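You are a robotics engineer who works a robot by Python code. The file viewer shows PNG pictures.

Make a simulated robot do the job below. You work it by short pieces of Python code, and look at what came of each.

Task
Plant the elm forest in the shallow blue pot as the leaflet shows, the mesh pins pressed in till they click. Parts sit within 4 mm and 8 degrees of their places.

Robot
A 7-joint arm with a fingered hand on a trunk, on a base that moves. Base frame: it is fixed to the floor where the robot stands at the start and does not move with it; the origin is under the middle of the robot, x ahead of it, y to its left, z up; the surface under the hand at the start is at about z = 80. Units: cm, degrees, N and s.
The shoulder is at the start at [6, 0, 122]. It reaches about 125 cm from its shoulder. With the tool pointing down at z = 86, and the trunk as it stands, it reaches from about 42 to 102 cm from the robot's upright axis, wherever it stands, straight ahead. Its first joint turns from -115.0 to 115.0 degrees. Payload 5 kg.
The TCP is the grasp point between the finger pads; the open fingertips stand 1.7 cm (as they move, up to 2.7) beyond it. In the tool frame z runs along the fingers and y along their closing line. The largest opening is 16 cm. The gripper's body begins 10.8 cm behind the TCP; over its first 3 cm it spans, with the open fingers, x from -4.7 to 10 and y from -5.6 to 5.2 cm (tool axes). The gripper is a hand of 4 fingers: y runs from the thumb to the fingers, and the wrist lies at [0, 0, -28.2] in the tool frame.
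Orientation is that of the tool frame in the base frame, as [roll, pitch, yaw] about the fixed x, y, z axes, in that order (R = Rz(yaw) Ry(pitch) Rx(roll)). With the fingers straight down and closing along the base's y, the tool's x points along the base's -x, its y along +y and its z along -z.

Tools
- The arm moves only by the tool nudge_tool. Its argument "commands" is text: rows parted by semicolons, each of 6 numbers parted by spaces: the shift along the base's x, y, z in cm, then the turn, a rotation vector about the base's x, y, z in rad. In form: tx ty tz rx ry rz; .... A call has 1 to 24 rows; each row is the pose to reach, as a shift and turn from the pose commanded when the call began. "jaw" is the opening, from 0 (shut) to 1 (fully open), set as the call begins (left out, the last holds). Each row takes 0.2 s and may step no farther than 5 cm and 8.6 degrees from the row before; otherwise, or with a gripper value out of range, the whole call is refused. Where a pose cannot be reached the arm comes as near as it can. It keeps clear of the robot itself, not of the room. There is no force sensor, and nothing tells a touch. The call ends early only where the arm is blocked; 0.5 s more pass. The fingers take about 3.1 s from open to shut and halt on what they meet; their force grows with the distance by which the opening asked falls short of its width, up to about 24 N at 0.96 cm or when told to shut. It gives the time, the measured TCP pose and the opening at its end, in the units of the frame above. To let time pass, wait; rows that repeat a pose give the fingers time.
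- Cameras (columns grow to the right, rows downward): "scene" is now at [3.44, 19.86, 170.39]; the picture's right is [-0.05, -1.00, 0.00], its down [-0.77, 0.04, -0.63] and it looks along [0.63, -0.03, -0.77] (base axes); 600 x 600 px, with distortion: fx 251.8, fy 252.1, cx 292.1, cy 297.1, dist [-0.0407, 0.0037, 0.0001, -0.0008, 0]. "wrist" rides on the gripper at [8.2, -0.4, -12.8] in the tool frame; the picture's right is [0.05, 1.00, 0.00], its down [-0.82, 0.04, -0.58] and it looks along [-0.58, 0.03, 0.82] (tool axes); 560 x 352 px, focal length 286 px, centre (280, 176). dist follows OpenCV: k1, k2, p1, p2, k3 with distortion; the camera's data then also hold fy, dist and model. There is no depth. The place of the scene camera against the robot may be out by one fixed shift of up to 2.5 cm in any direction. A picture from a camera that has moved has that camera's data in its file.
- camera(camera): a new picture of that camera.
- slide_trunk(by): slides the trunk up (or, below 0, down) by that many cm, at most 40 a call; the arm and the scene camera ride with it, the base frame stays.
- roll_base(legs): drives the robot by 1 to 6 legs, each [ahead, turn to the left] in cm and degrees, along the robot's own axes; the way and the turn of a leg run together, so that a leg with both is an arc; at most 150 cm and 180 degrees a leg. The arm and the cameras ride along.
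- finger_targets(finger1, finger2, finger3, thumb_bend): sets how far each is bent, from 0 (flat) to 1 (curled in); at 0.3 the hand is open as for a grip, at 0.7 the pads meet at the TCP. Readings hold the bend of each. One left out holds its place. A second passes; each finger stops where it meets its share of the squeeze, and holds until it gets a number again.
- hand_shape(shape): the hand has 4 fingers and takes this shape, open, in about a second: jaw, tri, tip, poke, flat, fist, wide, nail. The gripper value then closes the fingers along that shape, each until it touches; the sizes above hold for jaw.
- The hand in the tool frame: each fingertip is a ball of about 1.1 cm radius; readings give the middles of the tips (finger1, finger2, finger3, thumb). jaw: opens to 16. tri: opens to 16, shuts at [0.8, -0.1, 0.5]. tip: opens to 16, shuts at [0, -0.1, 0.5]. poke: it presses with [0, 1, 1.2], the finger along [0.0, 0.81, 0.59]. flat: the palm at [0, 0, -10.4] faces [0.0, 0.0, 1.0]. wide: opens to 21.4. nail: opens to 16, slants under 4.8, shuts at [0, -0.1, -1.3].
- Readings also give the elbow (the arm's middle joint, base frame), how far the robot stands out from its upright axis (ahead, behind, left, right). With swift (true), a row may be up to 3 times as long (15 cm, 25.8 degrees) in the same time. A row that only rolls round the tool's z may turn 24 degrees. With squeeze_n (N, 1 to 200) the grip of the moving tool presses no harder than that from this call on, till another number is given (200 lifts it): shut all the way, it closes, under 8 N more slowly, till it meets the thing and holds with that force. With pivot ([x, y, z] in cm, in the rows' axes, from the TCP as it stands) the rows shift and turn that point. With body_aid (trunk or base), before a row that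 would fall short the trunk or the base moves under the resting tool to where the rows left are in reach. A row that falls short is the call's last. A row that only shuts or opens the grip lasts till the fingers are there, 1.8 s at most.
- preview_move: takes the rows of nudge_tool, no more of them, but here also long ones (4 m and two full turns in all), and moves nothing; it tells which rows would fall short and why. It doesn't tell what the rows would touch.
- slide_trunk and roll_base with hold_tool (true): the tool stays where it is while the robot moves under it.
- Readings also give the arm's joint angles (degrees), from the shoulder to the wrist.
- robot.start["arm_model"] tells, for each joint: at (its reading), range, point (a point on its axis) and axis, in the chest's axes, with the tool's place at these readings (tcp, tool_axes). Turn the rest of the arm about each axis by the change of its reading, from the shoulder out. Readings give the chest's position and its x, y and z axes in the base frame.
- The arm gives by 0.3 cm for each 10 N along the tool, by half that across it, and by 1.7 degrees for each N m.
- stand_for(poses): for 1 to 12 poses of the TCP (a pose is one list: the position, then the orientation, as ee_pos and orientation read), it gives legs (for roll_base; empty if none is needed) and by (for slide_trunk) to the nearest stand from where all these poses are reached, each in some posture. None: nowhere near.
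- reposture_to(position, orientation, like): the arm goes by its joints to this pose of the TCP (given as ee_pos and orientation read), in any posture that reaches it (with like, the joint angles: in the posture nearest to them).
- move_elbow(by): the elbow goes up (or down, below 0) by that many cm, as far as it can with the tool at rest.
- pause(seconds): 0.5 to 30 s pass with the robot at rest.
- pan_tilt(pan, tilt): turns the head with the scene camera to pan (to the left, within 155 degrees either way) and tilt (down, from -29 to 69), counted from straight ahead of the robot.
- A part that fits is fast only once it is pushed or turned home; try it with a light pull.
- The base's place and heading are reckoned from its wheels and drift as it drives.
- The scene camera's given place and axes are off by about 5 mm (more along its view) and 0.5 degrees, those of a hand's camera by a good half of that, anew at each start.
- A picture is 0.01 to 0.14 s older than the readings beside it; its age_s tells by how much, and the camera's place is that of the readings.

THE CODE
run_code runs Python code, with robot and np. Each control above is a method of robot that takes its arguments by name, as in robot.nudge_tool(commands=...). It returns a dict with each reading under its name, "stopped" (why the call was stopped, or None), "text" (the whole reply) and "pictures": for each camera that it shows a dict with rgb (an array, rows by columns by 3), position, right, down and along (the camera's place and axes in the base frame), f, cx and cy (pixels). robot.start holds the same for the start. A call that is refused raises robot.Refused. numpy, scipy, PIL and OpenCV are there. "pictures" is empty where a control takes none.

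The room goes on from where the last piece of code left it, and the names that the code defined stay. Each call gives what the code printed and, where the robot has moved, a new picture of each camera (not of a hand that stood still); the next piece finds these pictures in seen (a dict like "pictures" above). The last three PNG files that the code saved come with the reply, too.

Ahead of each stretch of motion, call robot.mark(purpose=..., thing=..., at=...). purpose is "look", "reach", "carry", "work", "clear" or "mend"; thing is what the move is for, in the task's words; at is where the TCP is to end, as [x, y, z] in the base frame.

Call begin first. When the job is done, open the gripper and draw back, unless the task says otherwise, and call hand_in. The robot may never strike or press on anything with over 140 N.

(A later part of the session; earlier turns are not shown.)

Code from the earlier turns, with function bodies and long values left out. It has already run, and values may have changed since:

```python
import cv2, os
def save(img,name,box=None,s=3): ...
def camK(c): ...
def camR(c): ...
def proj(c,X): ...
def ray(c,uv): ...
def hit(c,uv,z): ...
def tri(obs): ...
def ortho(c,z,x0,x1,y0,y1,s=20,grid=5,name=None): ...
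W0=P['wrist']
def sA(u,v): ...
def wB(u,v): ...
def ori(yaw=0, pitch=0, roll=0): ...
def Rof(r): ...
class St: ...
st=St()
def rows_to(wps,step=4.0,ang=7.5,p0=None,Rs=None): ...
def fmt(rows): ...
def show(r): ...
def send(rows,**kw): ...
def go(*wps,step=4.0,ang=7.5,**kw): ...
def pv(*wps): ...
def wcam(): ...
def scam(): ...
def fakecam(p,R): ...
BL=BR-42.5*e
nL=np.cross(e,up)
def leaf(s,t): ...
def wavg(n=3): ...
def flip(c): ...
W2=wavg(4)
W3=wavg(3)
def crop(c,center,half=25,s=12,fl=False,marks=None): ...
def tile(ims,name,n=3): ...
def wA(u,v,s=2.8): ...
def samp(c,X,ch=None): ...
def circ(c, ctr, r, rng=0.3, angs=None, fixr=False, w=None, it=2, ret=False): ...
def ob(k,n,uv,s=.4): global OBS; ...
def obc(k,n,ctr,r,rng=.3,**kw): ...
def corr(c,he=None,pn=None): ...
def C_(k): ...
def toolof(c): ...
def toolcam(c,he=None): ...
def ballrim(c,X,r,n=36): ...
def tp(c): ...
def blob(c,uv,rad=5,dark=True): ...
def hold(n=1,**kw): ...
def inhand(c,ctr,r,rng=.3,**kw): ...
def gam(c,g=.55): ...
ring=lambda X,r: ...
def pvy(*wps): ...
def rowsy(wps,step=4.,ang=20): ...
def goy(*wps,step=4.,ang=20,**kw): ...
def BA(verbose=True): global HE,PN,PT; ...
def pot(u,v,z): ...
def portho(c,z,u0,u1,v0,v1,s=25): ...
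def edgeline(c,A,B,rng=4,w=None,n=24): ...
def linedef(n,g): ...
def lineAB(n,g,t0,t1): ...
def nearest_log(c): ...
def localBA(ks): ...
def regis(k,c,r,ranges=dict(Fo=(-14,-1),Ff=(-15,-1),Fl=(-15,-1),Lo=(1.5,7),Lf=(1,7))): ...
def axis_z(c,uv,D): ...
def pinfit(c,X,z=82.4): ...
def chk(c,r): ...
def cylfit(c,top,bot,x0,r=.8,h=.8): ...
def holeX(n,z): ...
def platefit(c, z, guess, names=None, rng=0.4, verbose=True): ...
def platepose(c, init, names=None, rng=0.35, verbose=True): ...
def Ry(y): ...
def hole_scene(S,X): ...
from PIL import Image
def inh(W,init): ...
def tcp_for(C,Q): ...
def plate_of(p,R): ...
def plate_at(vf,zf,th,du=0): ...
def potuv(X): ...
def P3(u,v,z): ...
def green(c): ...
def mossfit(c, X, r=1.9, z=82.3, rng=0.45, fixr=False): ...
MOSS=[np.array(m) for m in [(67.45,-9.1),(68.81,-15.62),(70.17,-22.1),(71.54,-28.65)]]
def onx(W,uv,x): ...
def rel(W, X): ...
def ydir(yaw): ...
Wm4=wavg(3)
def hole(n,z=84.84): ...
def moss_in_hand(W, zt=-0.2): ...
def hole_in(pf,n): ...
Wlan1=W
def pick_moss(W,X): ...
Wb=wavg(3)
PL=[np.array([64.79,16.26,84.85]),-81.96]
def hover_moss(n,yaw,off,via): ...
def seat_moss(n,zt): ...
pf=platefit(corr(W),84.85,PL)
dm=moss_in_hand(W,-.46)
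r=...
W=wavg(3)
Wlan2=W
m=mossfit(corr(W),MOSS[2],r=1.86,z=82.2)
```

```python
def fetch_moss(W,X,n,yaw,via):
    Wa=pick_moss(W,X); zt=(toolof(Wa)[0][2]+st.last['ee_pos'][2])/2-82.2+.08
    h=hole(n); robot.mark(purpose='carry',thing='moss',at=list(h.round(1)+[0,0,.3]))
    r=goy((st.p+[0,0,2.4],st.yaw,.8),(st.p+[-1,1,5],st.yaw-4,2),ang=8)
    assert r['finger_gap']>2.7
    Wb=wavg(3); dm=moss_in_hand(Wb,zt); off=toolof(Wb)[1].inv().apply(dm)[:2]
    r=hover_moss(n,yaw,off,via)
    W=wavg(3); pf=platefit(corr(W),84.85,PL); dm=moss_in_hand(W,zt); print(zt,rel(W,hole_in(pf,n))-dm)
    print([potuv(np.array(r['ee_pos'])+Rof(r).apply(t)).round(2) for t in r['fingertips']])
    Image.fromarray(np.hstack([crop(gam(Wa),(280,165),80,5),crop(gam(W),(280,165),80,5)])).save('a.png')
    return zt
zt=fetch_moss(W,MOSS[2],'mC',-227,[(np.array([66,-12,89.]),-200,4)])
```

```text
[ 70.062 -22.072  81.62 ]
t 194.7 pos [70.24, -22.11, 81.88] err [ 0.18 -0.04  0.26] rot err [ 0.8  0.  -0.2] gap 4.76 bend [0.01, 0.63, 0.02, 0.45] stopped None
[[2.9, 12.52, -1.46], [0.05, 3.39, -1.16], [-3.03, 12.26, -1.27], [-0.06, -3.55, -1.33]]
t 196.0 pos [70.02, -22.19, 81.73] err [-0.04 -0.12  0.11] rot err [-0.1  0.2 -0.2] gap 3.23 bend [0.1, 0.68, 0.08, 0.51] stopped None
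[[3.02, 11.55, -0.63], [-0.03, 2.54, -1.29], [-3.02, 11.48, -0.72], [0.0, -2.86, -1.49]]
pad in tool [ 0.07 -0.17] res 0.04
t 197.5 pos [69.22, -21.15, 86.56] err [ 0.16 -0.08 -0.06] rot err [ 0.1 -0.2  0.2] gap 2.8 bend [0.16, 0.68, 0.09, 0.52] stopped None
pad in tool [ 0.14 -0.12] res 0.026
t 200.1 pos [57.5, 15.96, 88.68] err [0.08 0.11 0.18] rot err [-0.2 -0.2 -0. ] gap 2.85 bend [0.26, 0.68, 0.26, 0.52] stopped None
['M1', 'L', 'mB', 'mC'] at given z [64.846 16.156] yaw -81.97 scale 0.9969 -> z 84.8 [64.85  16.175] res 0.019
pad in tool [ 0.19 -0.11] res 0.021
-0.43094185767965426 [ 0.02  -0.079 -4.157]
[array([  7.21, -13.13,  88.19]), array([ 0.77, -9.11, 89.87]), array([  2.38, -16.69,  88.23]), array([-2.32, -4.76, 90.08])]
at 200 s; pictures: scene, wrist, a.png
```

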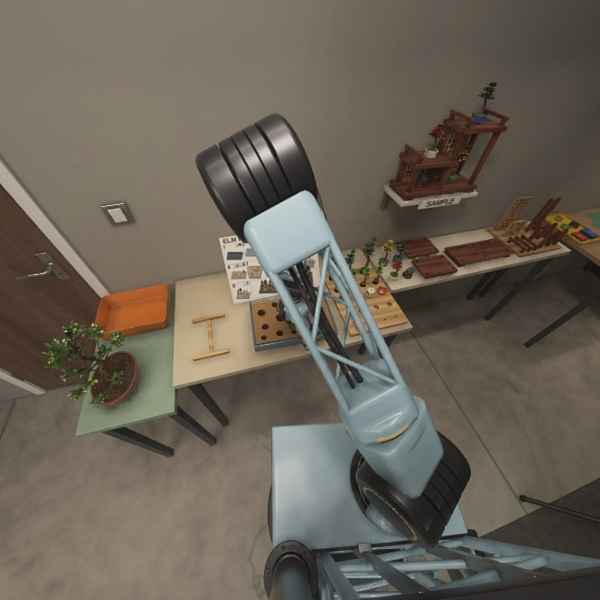

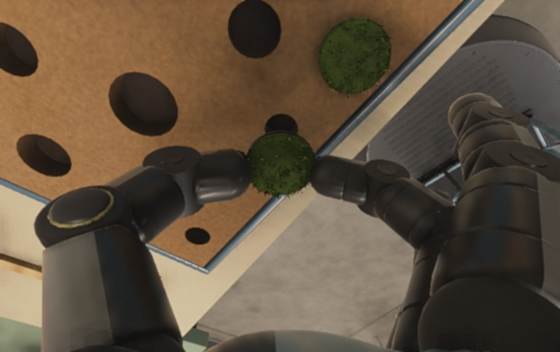

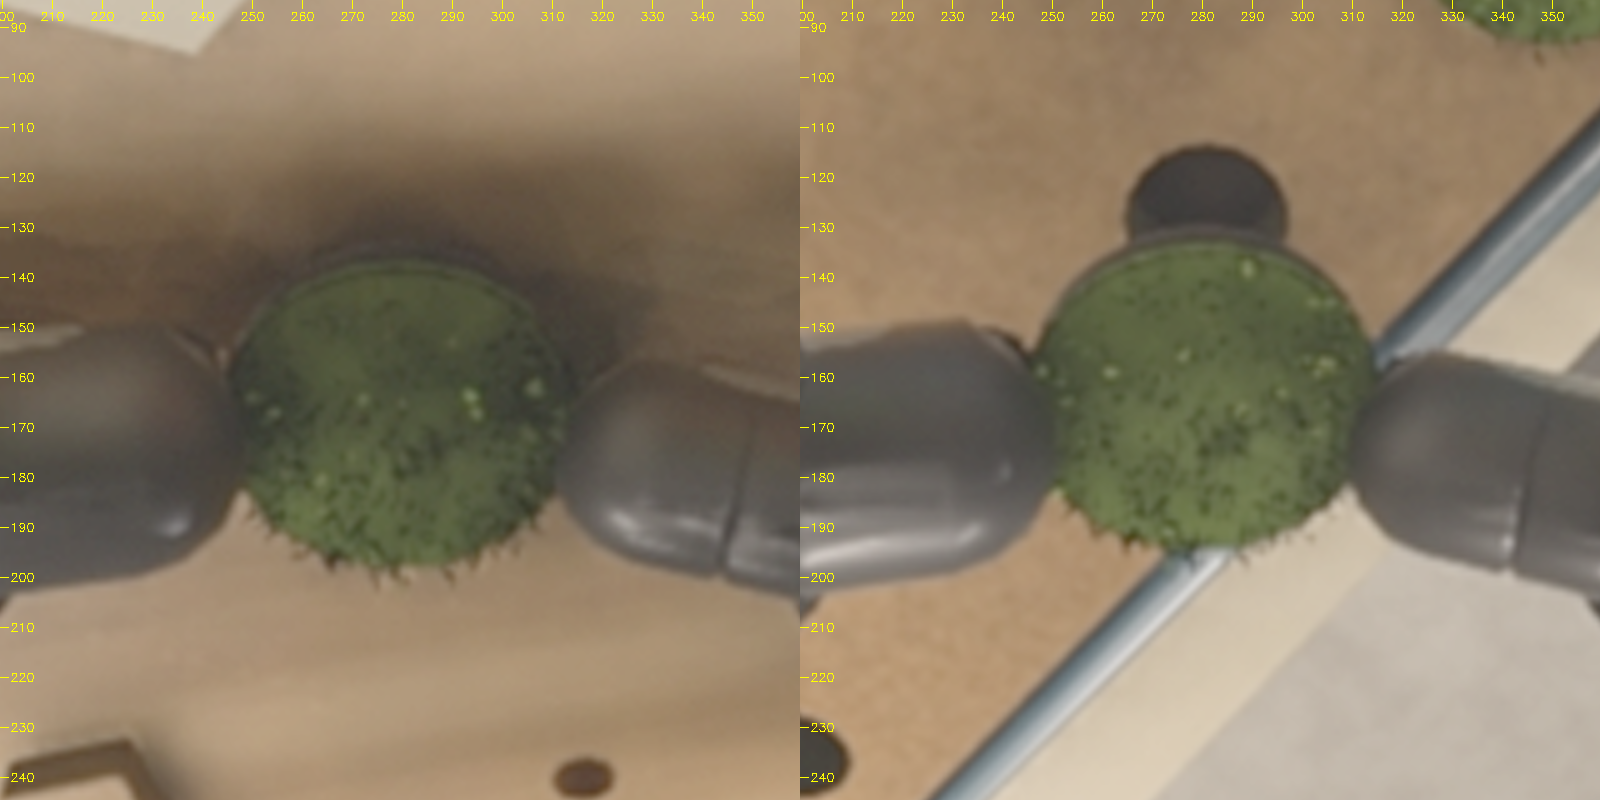

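```python
Wd=seat_moss('mC',-.28)
```

```text
['M1', 'L', 'mB', 'mC'] at given z [64.844 16.156] yaw -81.98 scale 0.9969 -> z 84.8 [64.848 16.175] res 0.02
pad in tool [ 0.12 -0.1 ] res 0.018
shift [ 0.07  -0.121] [57.488 15.732 84.944]
t 201.6 pos [57.72, 15.7, 85.23] err [ 0.23 -0.03  0.29] rot err [-0.1 -0.1  0.3] gap 3.03 bend [0.15, 0.69, 0.15, 0.52] stopped None
[[3.03, 10.92, -0.48], [0.05, 2.47, -1.19], [-2.95, 10.87, -0.41], [-0.02, -2.87, -1.4]]
['L', 'mB', 'wr', 'S4'] at given z [64.752 16.2  ] yaw -81.91 scale 1.0036 -> z 84.9 [64.748 16.177] res 0.023
pad in tool [ 0.09 -0.12] res 0.018
left [-0.072  0.133 -0.514]
at 202 s; pictures: scene, wrist, a.png
```

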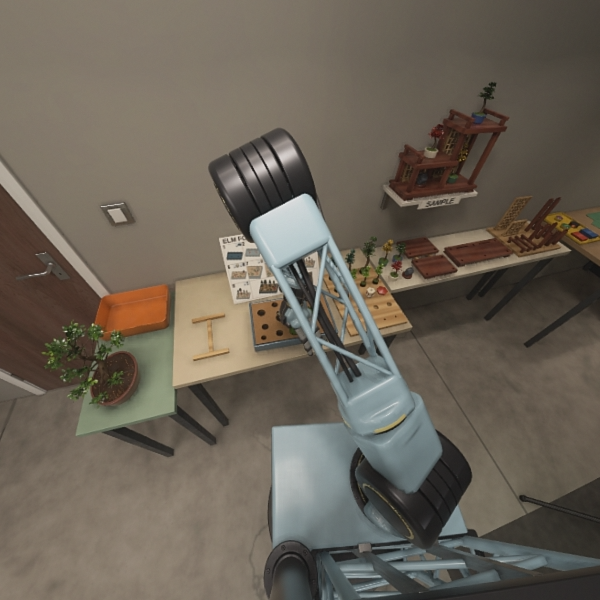

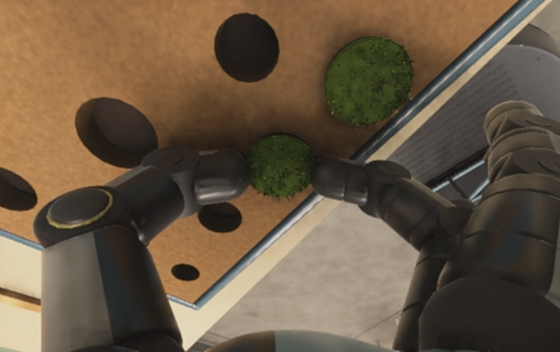

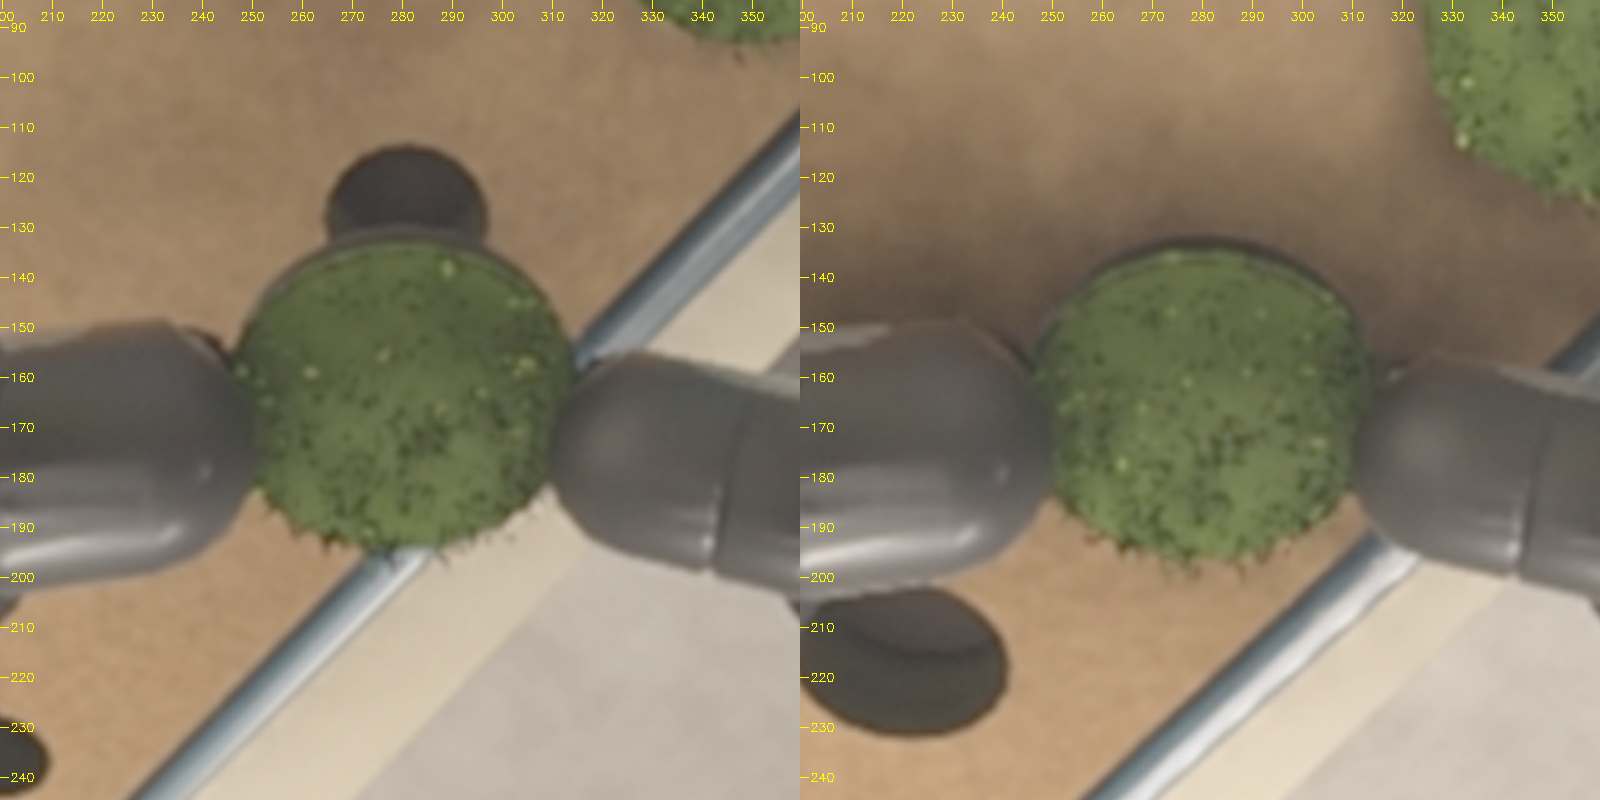

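```python
robot.mark(purpose='clear',thing='moss',at=list((st.p+[0,0,3]).round(1)))
r=hold(1,jaw=4.6/16,squeeze_n=200); print(r['fingertips'])
assert r['finger_gap']>3.9
robot.mark(purpose='reach',thing='moss',at=[*MOSS[1],81.6])
r=goy((st.p+[0,0,2.5],st.yaw,1.3),(np.array([59.5,10,88.8]),-220,4),(np.array([66.8,-10,88.5]),-190,4.5),(np.r_[MOSS[1],85.3],-183,3),ang=8)
W=wavg(3); Wlan3=W; save(W['rgb'],'w.png',None,2)
m=mossfit(corr(W),MOSS[1],r=1.86,z=82.2); print(m)
```

```text
t 203.1 pos [57.5, 15.57, 85.0] err [ 0.01 -0.16  0.06] rot err [-0.1 -0.1  0.3] gap 4.82 bend [0.03, 0.63, 0.02, 0.46] stopped None
[[2.99, 12.26, -1.39], [0.0, 3.45, -1.16], [-2.93, 12.42, -1.41], [0.03, -3.67, -1.38]]
t 206.1 pos [68.95, -15.83, 85.31] err [ 0.14 -0.21  0.01] rot err [-0.1  0.  -0.2] gap 4.83 bend [0.02, 0.63, 0.02, 0.46] stopped None
(array([ 68.661, -15.457,  82.2  ]), np.float64(1.8753022075431036), np.float64(0.020936615948889625))
at 206 s; pictures: scene, wrist, w.png
```

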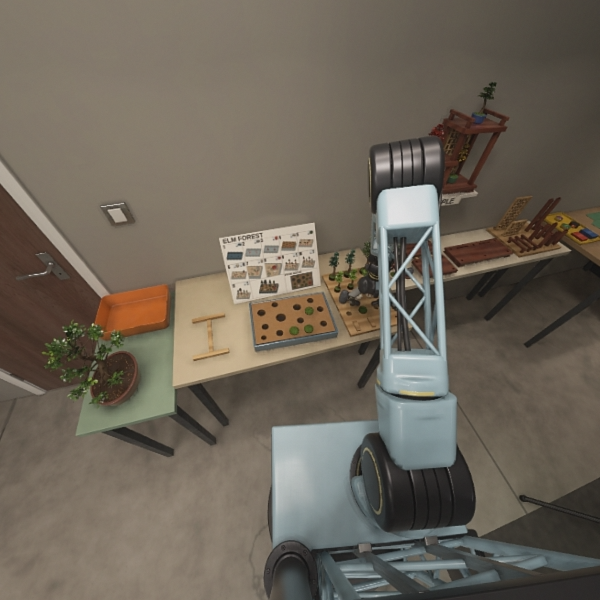

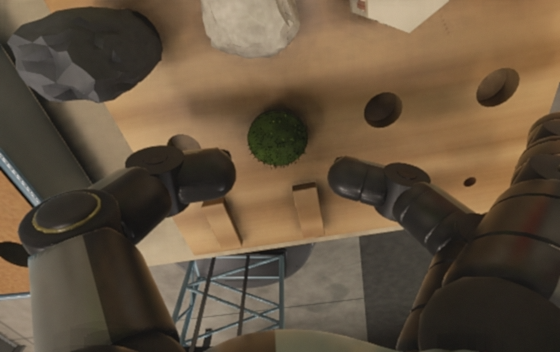

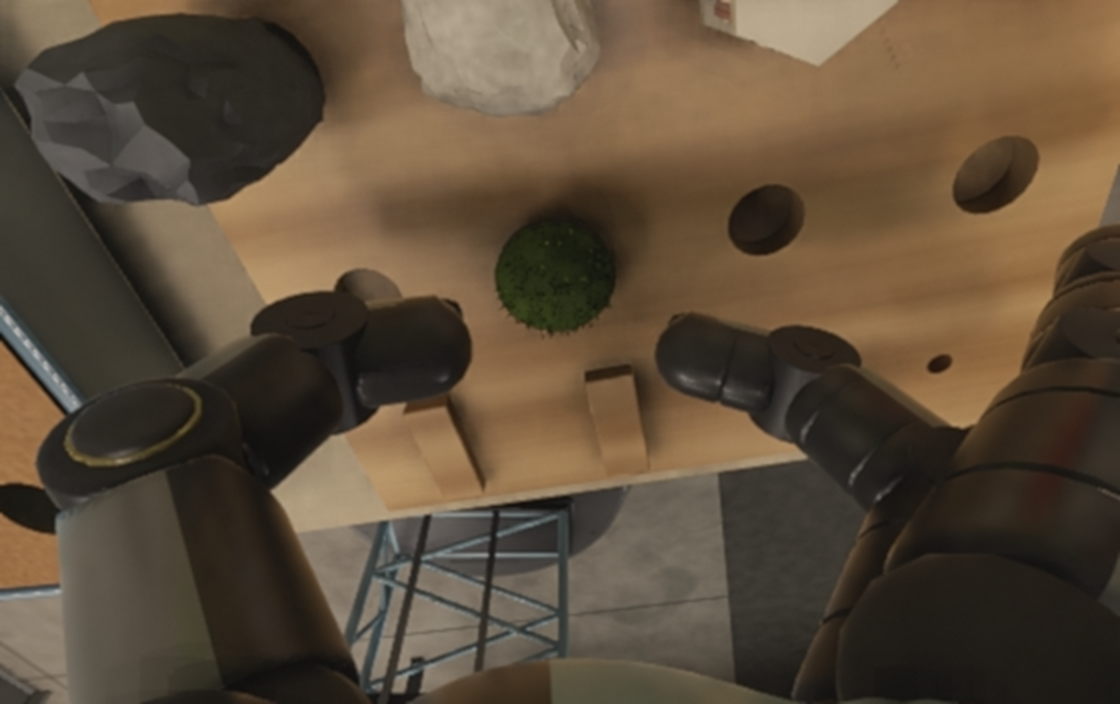

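```python
zt=fetch_moss(W,MOSS[1],'mB',-224,[(np.array([64,-6,89.]),-193,4)])
```

```text
[ 68.716 -15.483  81.62 ]
t 207.4 pos [68.76, -15.51, 81.7] err [ 0.04 -0.03  0.08] rot err [ 0.1 -0.  -0. ] gap 4.83 bend [0.02, 0.63, 0.02, 0.46] stopped None
[[2.94, 12.43, -1.52], [0.0, 3.45, -1.16], [-2.95, 12.36, -1.5], [0.03, -3.67, -1.38]]
t 208.7 pos [68.89, -15.67, 81.96] err [ 0.17 -0.19  0.34] rot err [-0.3 -0.1 -0.1] gap 3.2 bend [0.1, 0.69, 0.1, 0.51] stopped None
[[3.06, 11.48, -0.62], [0.08, 2.49, -1.27], [-3.08, 11.39, -0.49], [-0.01, -2.87, -1.37]]
pad in tool [-0.1  -0.27] res 0.033
t 210.2 pos [67.94, -14.6, 86.66] err [ 0.22 -0.12  0.04] rot err [ 0.1 -0.1 -0.1] gap 2.87 bend [0.26, 0.69, 0.19, 0.52] stopped None
pad in tool [-0.15 -0.23] res 0.015
t 213.2 pos [55.53, 27.48, 88.62] err [ 0.14 -0.1   0.12] rot err [ 0.  -0.1  0. ] gap 2.85 bend [0.27, 0.69, 0.19, 0.52] stopped None
['S3', 'mB', 'wr'] at given z [64.803 16.313] yaw -81.82 scale 1.0052 -> z 84.94 [64.788 16.343] res 0.03
pad in tool [ 0.01 -0.14] res 0.02
-0.23062800707722714 [-0.115  0.232 -3.761]
[array([ -4.14, -13.16,  88.16]), array([-10.9 ,  -9.33,  89.8 ]), array([ -8.4 , -17.31,  88.38]), array([-14.08,  -5.17,  90.  ])]
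at 213 s; pictures: scene, wrist, a.png
```

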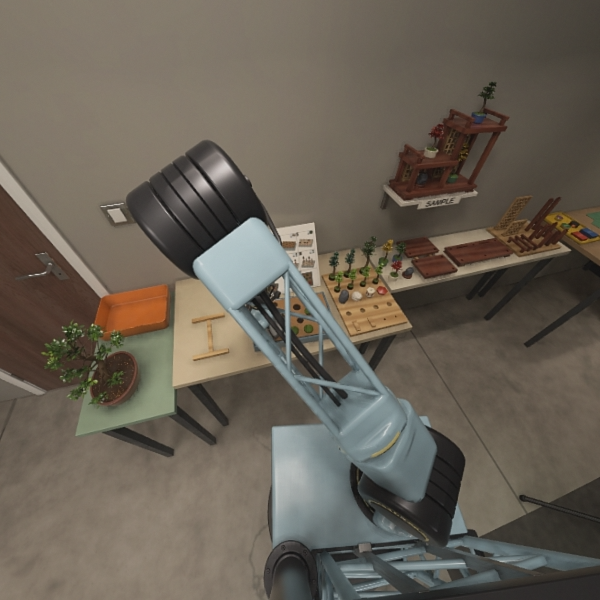

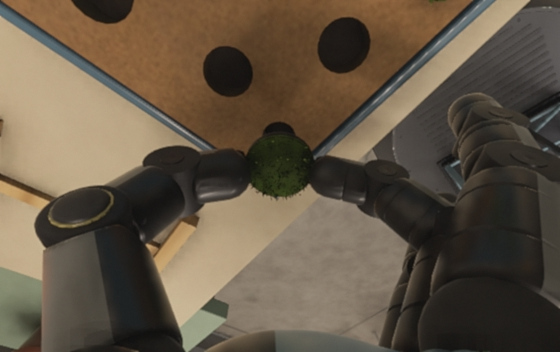

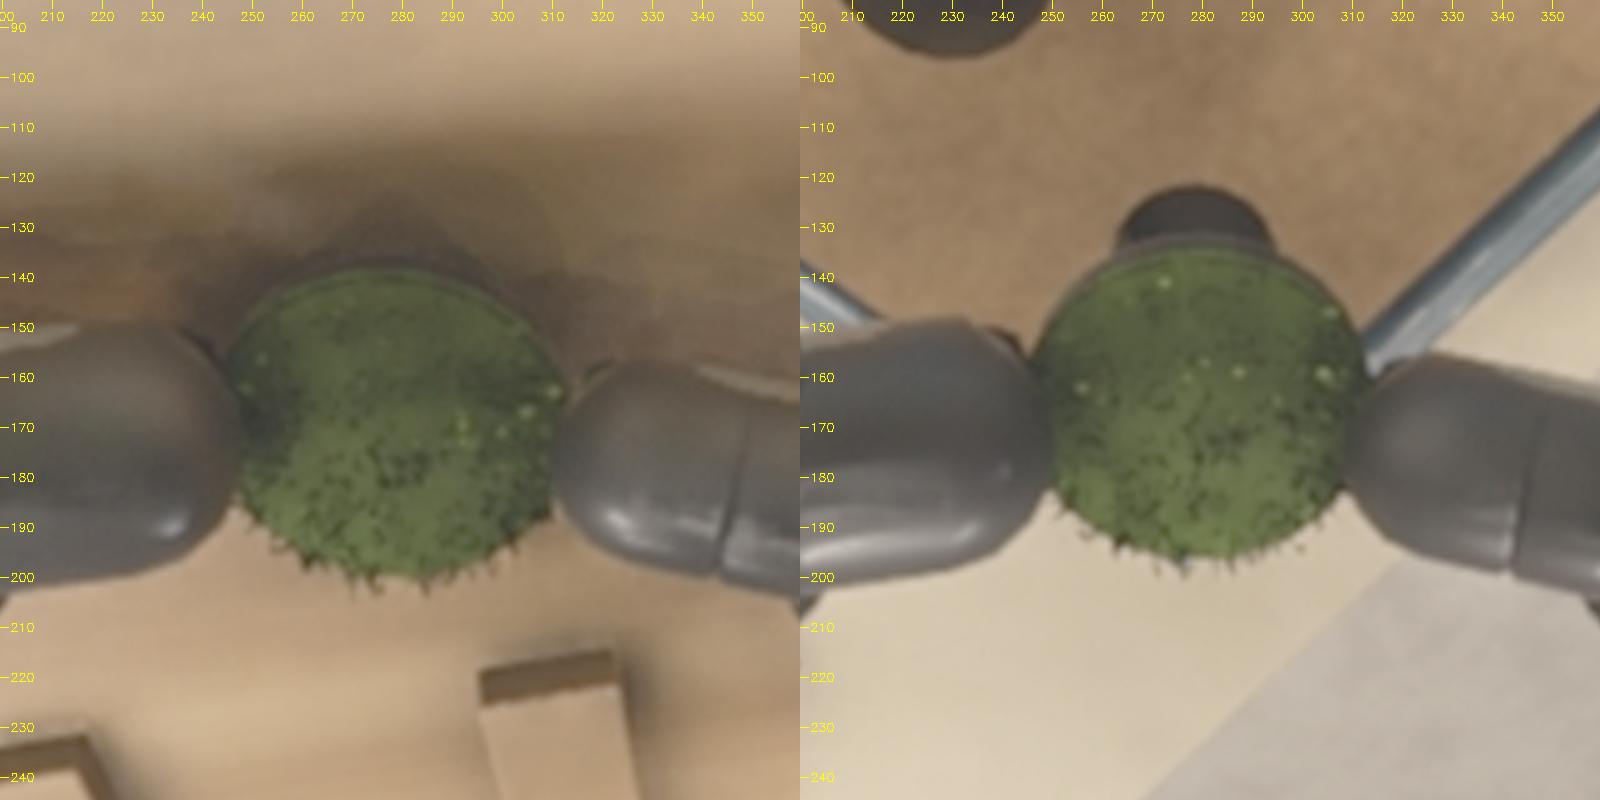

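```python
Stray=dict(scam()); Stray['rgb']=np.mean([scam()['rgb'] for i in range(4)],0).round().astype(np.uint8)
Wd=seat_moss('mB',-.2)
save(Stray['rgb'],'s.png',(315,228,425,340),10)
```

```text
['S3', 'mB', 'wr'] at given z [64.812 16.312] yaw -81.78 scale 1.0061 -> z 84.95 [64.793 16.347] res 0.035
pad in tool [ 0.   -0.15] res 0.018
shift [-0.116  0.219] [55.274 27.796 85.234]
t 214.4 pos [55.46, 27.58, 85.43] err [ 0.19 -0.22  0.2 ] rot err [ 0.  -0.1  0. ] gap 2.91 bend [0.27, 0.69, 0.19, 0.52] stopped None
[[2.94, 9.56, 0.45], [-0.04, 2.38, -1.18], [-2.97, 10.22, 0.22], [0.01, -2.85, -1.38]]
['S3', 'wr'] at given z [64.752 16.277] yaw -81.83 scale 1.0015 -> z 84.87 [64.748 16.286] res 0.0
pad in tool [ 0.02 -0.15] res 0.017
left [ 0.021  0.039 -0.614]
at 214 s; pictures: scene, wrist, a.png, s.png
```

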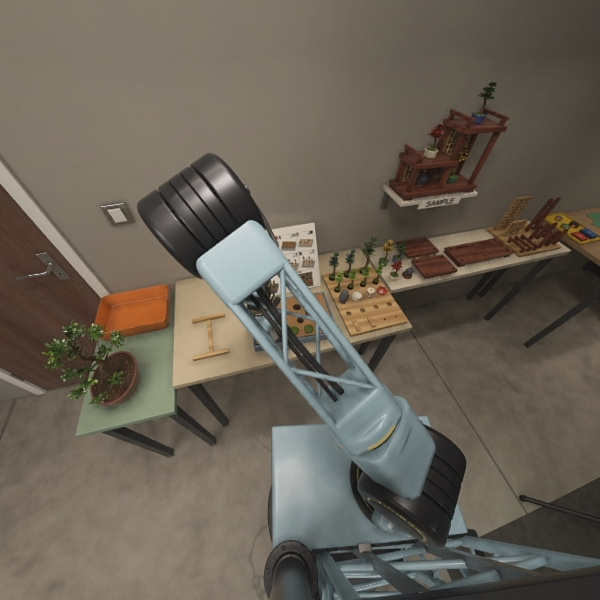

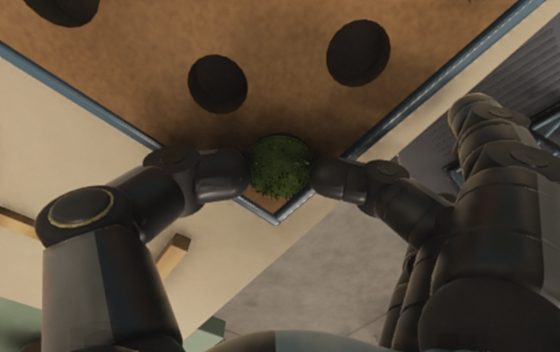

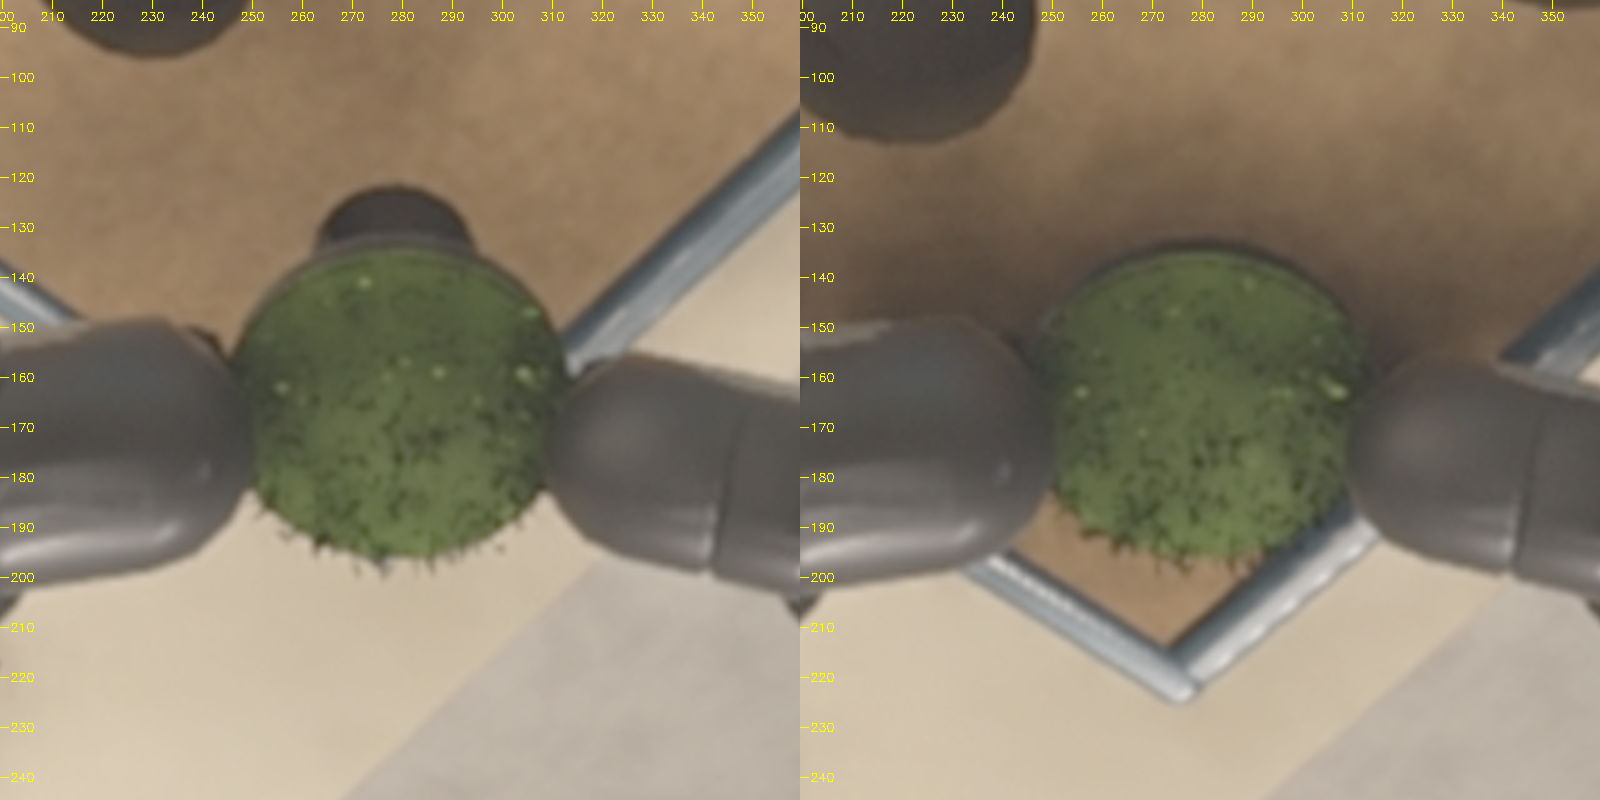

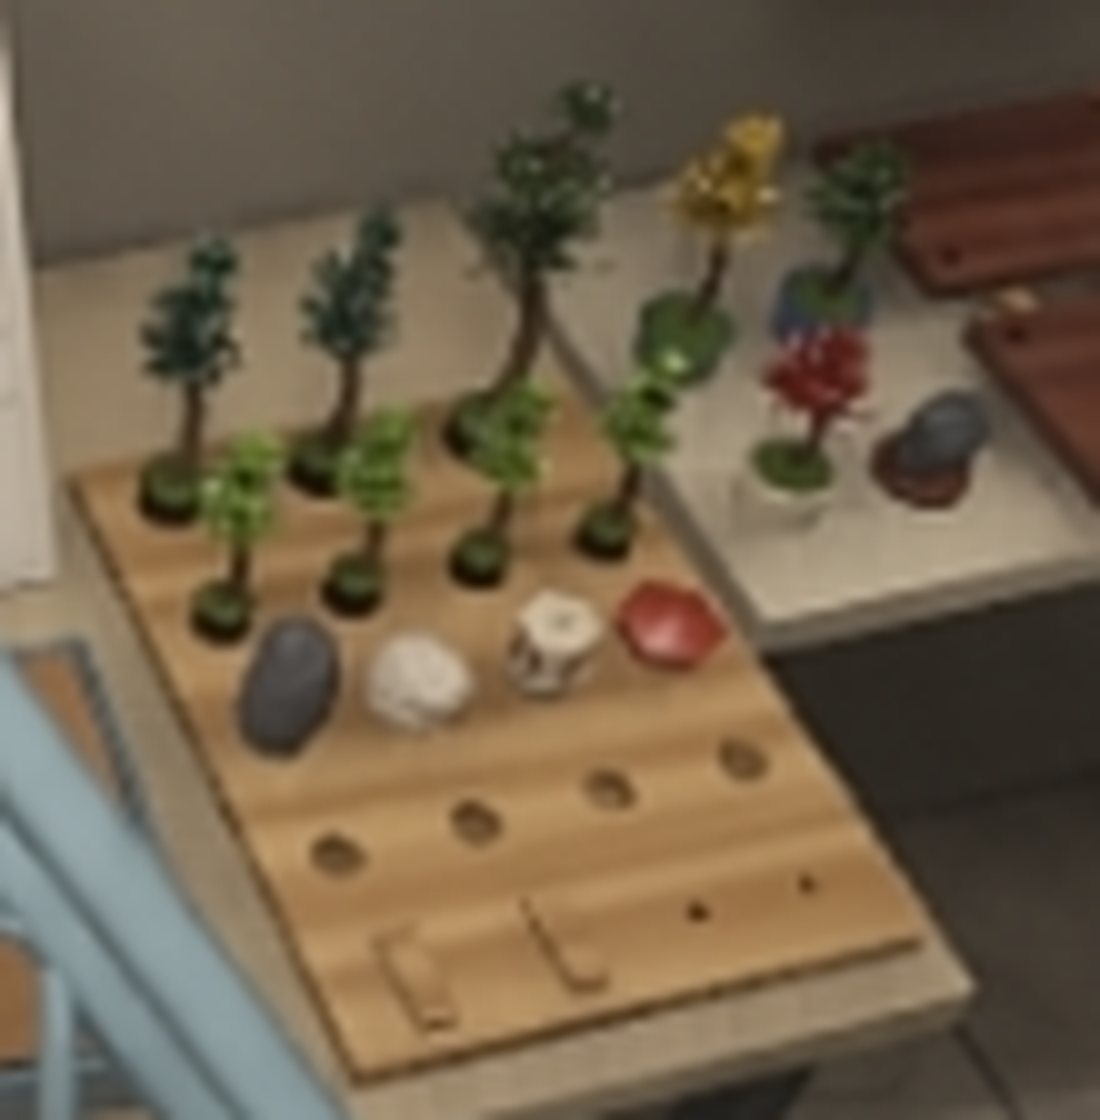

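```python
PL=[np.array([64.78,16.26,84.86]),-81.92]
a=ortho(gam(corr(Wlan1),.7),85.9,72,84,-26,-14,s=50,grid=1)
b=ortho(gam(corr(Wlan1),.7),82.3,72,84,-33,-21,s=50,grid=1)
c_=ortho(gam(corr(Wlan2),.7),85.9,72,84,-26,-14,s=50,grid=1)
d=ortho(gam(corr(Wlan2),.7),83,70,82,-20,-8,s=50,grid=1)
e=ortho(gam(corr(Wm4),.7),83,70,82,-20,-8,s=50,grid=1)
f=ortho(gam(corr(Wb),.7),83,70,82,-20,-8,s=50,grid=1) if 'Wb' in globals() else d
Image.fromarray(np.vstack([np.hstack([a,b,c_]),np.hstack([d,e,f])])).save('a.png')
print(BL,nL)
```

```text
[76.698 42.608 80.   ] [-0.845 -0.188  0.5  ]
at 214 s; pictures: a.png
```

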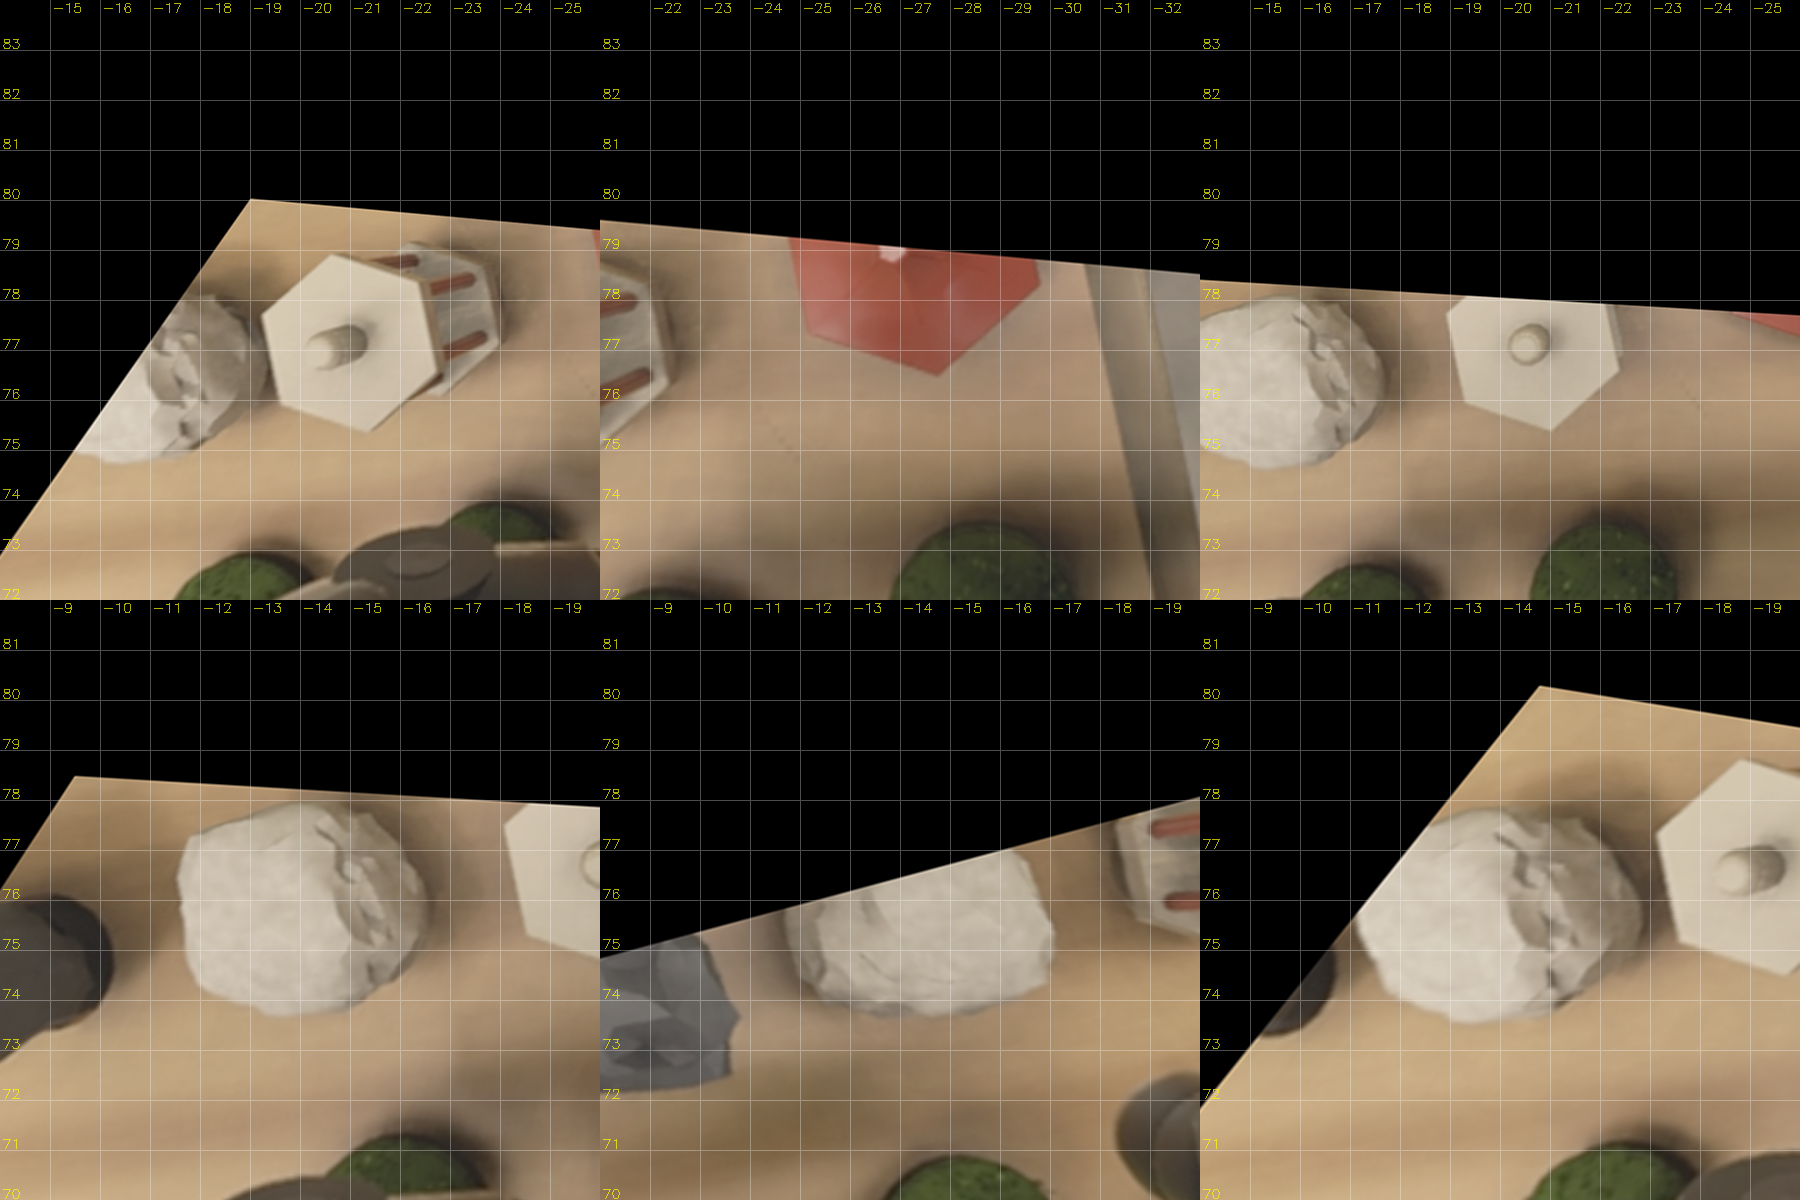

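```python
def fl(c):
    d=dict(c); d['rgb']=c['rgb'][::-1,::-1].copy(); d['right']=-np.array(c['right']); d['down']=-np.array(c['down']); d['cx']=559-c['cx']; d['cy']=351-c['cy']; return d
def rect(c,u0,v0,u1,v1,s,marks=None,stp=10):
    M=np.array([[s,0,-(u0-.5)*s-.5],[0,s,-(v0-.5)*s-.5]],float)
    im=cv2.warpAffine(c['rgb'],M,(int((u1-u0)*s),int((v1-v0)*s)),flags=cv2.INTER_CUBIC)
    for k in range(u0,u1):
        if k%stp==0: x=int((k-u0+.5)*s);cv2.line(im,(x,0),(x,8),(255,255,0),1);cv2.putText(im,str(k),(x-12,20),0,.4,(255,255,0),1)
    for k in range(v0,v1):
        if k%stp==0: y=int((k-v0+.5)*s);cv2.line(im,(0,y),(8,y),(255,255,0),1);cv2.putText(im,str(k),(10,y+4),0,.4,(255,255,0),1)
    if marks is not None:
        for m in np.reshape(marks,(-1,2)): cv2.circle(im,(int((m[0]-u0+.5)*s),int((m[1]-v0+.5)*s)),2,(0,255,255),-1)
    return im
F3=fl(corr(gam(W3,.7))); F0=fl(corr(gam(W0,.7))); F2=fl(corr(gam(W2,.7)))
Image.fromarray(rect(F3,260,0,450,190,7)).save('a.png')
Image.fromarray(rect(F0,330,70,520,260,7)).save('b.png')
Image.fromarray(rect(F2,440,110,560,345,6)).save('c.png')
```

```text
at 214 s; pictures: a.png, b.png, c.png
```

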